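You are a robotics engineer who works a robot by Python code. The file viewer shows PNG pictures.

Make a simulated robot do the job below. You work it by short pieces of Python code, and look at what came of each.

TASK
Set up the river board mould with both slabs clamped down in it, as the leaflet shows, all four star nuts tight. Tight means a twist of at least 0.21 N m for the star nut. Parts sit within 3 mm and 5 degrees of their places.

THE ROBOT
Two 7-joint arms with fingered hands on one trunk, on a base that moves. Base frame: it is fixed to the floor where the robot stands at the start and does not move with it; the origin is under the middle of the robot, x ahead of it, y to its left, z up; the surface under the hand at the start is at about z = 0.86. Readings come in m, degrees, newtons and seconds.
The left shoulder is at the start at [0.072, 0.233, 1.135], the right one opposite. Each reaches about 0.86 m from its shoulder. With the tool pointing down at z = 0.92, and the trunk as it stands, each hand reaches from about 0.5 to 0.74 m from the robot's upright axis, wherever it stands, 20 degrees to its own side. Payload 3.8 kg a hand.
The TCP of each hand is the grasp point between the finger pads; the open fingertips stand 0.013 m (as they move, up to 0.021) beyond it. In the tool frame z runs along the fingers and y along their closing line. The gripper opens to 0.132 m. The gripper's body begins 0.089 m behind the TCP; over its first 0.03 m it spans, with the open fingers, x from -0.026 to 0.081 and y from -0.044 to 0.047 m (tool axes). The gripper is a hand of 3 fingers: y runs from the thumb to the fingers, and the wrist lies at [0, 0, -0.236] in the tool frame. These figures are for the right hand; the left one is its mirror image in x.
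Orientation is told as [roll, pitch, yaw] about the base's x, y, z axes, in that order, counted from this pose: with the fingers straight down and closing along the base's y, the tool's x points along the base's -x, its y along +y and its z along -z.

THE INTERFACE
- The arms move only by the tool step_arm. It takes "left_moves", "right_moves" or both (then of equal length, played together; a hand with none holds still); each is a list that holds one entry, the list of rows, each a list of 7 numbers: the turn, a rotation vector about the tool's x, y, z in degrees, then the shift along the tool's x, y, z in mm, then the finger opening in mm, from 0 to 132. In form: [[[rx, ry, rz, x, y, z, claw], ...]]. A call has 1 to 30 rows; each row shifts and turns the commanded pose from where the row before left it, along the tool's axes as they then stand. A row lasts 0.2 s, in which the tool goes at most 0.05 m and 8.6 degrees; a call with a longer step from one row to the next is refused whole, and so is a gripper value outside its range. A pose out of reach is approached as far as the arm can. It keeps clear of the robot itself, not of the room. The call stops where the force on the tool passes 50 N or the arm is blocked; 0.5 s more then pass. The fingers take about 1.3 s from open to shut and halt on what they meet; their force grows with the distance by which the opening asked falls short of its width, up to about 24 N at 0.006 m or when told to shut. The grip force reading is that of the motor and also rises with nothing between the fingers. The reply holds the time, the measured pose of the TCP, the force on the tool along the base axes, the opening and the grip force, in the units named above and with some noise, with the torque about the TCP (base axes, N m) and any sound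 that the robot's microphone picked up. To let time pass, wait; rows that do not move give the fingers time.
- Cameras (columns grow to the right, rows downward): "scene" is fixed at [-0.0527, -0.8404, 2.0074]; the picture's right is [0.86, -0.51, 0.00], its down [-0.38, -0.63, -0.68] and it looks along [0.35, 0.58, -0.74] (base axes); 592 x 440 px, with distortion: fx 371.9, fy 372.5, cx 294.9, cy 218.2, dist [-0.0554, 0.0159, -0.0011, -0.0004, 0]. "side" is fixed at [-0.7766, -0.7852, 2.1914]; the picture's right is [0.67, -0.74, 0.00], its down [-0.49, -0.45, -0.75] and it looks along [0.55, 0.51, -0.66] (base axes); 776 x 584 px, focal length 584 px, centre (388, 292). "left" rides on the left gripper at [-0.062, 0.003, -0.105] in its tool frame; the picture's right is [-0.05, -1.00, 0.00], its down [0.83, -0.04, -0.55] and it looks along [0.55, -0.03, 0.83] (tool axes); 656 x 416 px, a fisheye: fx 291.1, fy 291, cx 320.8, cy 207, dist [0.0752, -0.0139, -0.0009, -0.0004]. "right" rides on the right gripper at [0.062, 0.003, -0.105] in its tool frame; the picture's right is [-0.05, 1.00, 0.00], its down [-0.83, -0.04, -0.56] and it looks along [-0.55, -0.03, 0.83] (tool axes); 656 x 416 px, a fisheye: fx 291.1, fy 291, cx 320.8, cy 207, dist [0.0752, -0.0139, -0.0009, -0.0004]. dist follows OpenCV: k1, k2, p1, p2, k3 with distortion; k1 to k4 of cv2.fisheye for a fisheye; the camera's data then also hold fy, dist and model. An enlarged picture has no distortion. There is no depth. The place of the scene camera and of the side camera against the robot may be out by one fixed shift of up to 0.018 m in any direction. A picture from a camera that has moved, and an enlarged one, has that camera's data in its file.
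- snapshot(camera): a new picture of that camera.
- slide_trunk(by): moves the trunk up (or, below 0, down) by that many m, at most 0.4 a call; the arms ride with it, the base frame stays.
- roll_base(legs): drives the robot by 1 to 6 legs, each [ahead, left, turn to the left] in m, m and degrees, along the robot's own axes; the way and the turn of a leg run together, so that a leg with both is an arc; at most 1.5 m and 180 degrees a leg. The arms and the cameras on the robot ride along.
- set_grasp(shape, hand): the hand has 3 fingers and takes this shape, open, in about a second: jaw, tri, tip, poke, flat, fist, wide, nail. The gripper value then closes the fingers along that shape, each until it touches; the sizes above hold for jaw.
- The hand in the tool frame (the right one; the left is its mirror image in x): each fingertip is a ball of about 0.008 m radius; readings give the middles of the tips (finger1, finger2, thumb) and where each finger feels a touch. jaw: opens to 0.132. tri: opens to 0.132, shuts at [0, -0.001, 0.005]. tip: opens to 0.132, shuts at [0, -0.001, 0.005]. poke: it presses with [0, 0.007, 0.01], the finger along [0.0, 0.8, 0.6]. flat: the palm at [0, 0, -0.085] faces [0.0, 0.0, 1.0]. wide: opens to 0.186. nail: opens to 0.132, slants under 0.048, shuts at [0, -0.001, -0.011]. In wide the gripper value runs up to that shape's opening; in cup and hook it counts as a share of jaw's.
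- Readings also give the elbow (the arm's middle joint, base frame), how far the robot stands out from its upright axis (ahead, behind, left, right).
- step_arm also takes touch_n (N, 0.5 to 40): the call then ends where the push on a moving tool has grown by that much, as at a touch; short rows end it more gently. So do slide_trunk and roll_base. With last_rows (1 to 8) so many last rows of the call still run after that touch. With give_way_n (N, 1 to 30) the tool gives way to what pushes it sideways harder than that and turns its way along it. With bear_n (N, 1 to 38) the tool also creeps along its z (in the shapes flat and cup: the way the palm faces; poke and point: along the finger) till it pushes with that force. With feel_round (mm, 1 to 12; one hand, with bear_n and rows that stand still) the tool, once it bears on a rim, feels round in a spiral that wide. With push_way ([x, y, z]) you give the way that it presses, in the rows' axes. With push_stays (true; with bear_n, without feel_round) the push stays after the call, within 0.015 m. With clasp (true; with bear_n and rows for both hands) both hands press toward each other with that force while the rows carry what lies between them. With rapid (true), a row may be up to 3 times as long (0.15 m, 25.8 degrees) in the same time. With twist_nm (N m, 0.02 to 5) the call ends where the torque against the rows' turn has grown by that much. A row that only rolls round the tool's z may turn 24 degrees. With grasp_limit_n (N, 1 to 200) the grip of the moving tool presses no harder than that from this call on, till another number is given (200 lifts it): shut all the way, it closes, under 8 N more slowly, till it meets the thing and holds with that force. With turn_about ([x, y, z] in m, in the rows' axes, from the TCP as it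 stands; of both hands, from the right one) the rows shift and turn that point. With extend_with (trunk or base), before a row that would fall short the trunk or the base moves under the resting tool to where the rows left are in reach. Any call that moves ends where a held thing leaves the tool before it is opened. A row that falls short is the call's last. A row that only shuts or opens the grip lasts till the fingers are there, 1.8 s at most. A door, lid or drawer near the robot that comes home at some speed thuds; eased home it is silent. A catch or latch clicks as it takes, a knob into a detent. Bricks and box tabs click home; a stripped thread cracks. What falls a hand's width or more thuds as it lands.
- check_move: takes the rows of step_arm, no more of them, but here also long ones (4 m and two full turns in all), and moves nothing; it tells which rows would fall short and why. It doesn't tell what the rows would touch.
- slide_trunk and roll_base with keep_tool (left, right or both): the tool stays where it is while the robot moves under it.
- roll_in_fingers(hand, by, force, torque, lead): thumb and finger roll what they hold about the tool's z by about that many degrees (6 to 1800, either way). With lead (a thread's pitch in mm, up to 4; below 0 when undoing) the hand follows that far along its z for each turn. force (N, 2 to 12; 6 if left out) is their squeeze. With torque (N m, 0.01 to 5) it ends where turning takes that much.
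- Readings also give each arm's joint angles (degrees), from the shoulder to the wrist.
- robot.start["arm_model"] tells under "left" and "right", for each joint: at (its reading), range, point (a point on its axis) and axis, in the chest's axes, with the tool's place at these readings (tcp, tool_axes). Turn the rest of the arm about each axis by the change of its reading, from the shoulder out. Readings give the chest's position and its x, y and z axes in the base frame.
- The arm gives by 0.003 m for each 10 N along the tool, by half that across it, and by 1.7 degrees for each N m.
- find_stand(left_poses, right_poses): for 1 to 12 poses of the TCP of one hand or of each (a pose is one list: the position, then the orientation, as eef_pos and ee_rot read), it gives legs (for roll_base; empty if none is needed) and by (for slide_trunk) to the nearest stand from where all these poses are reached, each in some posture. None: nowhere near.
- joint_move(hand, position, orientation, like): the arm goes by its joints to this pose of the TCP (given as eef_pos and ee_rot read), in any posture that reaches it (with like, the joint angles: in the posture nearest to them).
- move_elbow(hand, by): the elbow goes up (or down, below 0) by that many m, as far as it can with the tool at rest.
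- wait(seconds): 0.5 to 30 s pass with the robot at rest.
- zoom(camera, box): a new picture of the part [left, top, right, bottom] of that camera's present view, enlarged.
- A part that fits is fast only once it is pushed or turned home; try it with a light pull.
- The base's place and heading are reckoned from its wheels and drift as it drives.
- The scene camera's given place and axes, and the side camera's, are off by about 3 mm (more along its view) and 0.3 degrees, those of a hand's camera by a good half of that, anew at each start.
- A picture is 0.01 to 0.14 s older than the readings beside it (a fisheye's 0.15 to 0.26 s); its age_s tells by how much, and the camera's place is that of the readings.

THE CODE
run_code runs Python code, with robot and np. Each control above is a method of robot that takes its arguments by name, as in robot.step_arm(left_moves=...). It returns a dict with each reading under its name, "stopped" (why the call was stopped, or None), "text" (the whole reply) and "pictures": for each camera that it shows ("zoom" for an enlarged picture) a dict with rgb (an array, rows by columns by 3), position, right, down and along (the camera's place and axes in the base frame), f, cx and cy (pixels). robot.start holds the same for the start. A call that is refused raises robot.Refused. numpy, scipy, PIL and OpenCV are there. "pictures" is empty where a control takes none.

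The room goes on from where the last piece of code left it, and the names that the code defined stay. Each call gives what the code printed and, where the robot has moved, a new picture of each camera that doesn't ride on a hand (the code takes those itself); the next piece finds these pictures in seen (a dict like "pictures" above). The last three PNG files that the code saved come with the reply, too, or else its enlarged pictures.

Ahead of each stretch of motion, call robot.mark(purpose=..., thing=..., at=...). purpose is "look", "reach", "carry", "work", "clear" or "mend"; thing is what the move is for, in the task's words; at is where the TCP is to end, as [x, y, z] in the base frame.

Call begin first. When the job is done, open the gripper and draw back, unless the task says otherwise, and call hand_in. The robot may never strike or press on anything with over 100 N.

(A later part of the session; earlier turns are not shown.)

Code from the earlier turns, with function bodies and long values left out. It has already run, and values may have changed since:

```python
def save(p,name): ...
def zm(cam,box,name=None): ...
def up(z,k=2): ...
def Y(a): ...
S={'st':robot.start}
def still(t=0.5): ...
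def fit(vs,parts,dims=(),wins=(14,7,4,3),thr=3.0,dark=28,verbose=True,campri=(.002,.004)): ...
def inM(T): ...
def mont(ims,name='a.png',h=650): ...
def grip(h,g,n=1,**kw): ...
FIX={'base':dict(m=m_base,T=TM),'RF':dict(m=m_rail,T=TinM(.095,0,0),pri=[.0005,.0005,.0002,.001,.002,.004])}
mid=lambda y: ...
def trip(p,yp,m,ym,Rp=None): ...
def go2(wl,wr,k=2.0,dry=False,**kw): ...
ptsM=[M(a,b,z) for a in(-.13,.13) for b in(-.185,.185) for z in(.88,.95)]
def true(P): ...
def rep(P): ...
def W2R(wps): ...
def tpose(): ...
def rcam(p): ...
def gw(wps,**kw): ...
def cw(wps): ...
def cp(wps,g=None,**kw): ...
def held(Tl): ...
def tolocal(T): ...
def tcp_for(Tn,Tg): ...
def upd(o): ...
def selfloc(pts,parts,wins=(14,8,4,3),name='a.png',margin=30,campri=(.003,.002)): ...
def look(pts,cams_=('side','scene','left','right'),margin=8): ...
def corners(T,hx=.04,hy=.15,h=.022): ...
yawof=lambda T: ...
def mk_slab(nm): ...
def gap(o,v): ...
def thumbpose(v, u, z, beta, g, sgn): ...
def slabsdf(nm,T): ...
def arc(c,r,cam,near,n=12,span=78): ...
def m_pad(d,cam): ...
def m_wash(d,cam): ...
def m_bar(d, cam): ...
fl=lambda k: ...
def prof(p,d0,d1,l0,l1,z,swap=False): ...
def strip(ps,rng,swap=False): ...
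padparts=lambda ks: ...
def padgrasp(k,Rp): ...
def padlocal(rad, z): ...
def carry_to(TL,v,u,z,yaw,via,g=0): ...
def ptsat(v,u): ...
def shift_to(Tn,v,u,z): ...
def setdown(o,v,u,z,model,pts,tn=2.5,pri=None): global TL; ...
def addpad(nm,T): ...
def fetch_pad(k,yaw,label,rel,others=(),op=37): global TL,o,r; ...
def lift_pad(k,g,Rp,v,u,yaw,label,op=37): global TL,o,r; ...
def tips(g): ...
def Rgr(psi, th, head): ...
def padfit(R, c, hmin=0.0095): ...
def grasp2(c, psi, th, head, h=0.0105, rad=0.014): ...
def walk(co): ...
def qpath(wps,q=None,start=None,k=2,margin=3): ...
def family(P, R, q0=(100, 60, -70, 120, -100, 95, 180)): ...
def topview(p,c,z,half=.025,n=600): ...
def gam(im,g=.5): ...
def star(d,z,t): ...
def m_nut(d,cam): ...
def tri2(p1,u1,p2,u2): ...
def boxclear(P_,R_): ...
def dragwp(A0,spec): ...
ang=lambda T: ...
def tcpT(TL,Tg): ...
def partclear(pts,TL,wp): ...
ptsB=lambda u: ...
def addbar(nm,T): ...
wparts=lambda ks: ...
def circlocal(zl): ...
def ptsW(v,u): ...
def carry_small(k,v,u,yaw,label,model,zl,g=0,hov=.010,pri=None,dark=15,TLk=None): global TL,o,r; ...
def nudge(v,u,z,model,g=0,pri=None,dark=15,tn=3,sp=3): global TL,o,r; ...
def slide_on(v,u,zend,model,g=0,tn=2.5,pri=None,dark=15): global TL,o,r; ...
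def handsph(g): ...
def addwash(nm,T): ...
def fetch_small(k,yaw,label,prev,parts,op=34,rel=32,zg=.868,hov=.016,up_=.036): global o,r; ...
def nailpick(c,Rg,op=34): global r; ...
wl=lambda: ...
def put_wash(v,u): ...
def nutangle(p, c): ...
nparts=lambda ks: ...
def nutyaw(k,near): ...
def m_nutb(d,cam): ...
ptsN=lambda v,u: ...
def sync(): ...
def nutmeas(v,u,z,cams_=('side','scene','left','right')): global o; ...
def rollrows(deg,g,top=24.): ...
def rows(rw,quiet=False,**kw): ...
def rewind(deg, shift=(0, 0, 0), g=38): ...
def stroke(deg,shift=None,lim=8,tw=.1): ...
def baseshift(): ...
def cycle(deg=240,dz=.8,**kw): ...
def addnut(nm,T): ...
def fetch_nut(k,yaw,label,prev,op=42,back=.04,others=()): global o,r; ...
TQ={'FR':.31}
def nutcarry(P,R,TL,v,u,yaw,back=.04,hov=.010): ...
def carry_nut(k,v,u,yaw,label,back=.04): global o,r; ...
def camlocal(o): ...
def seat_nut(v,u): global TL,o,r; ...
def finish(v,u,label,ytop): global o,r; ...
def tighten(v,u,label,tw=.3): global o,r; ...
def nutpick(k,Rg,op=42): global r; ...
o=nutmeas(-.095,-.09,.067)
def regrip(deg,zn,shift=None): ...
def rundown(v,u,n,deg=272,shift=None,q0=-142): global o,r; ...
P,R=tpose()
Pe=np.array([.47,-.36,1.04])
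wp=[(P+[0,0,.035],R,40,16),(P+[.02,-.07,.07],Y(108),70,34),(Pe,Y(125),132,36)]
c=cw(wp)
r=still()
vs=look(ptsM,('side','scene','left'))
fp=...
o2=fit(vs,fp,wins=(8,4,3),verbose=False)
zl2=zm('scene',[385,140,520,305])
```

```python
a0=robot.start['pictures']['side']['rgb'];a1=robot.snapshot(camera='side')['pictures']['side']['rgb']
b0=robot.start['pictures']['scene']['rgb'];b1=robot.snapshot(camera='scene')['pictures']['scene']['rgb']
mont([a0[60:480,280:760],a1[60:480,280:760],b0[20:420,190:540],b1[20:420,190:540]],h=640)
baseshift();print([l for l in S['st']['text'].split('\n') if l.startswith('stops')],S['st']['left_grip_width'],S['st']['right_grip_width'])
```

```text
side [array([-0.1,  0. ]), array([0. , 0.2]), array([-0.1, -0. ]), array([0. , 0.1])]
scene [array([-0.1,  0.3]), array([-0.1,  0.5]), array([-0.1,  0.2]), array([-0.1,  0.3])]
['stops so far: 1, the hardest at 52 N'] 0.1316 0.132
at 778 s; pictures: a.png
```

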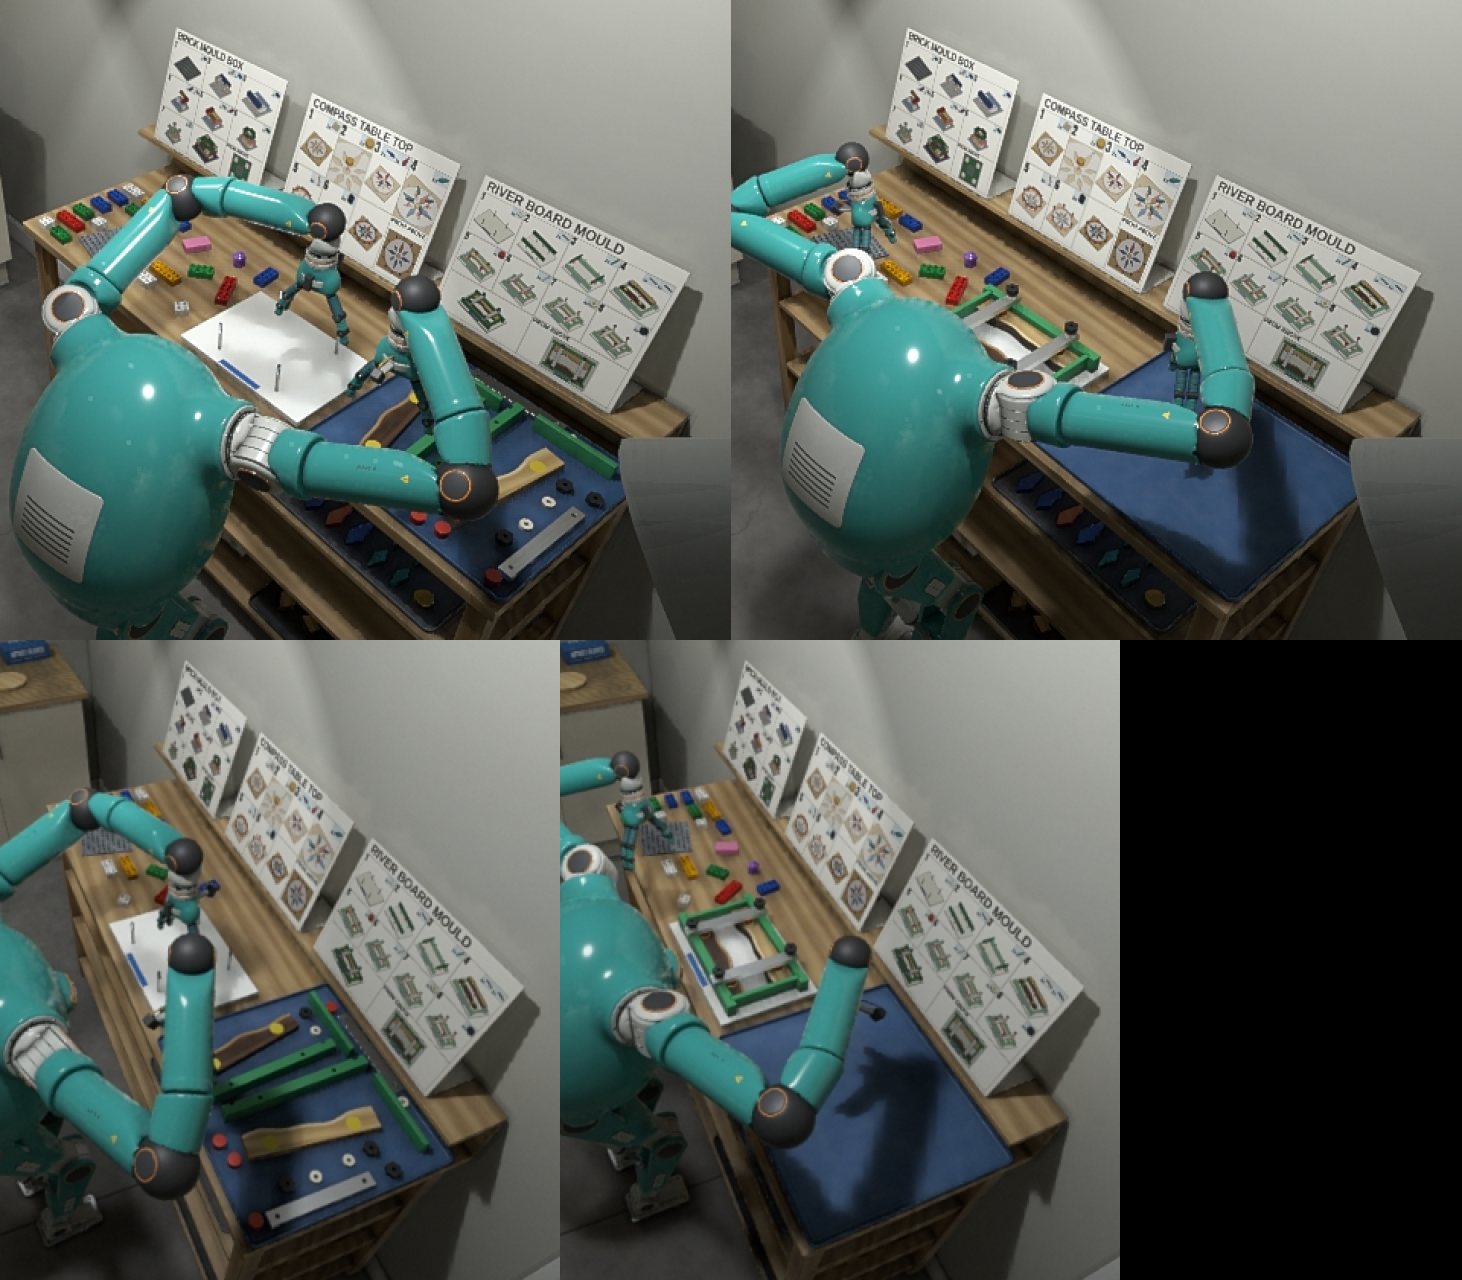

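Request:
hand_in()

```text
Handed in.
```

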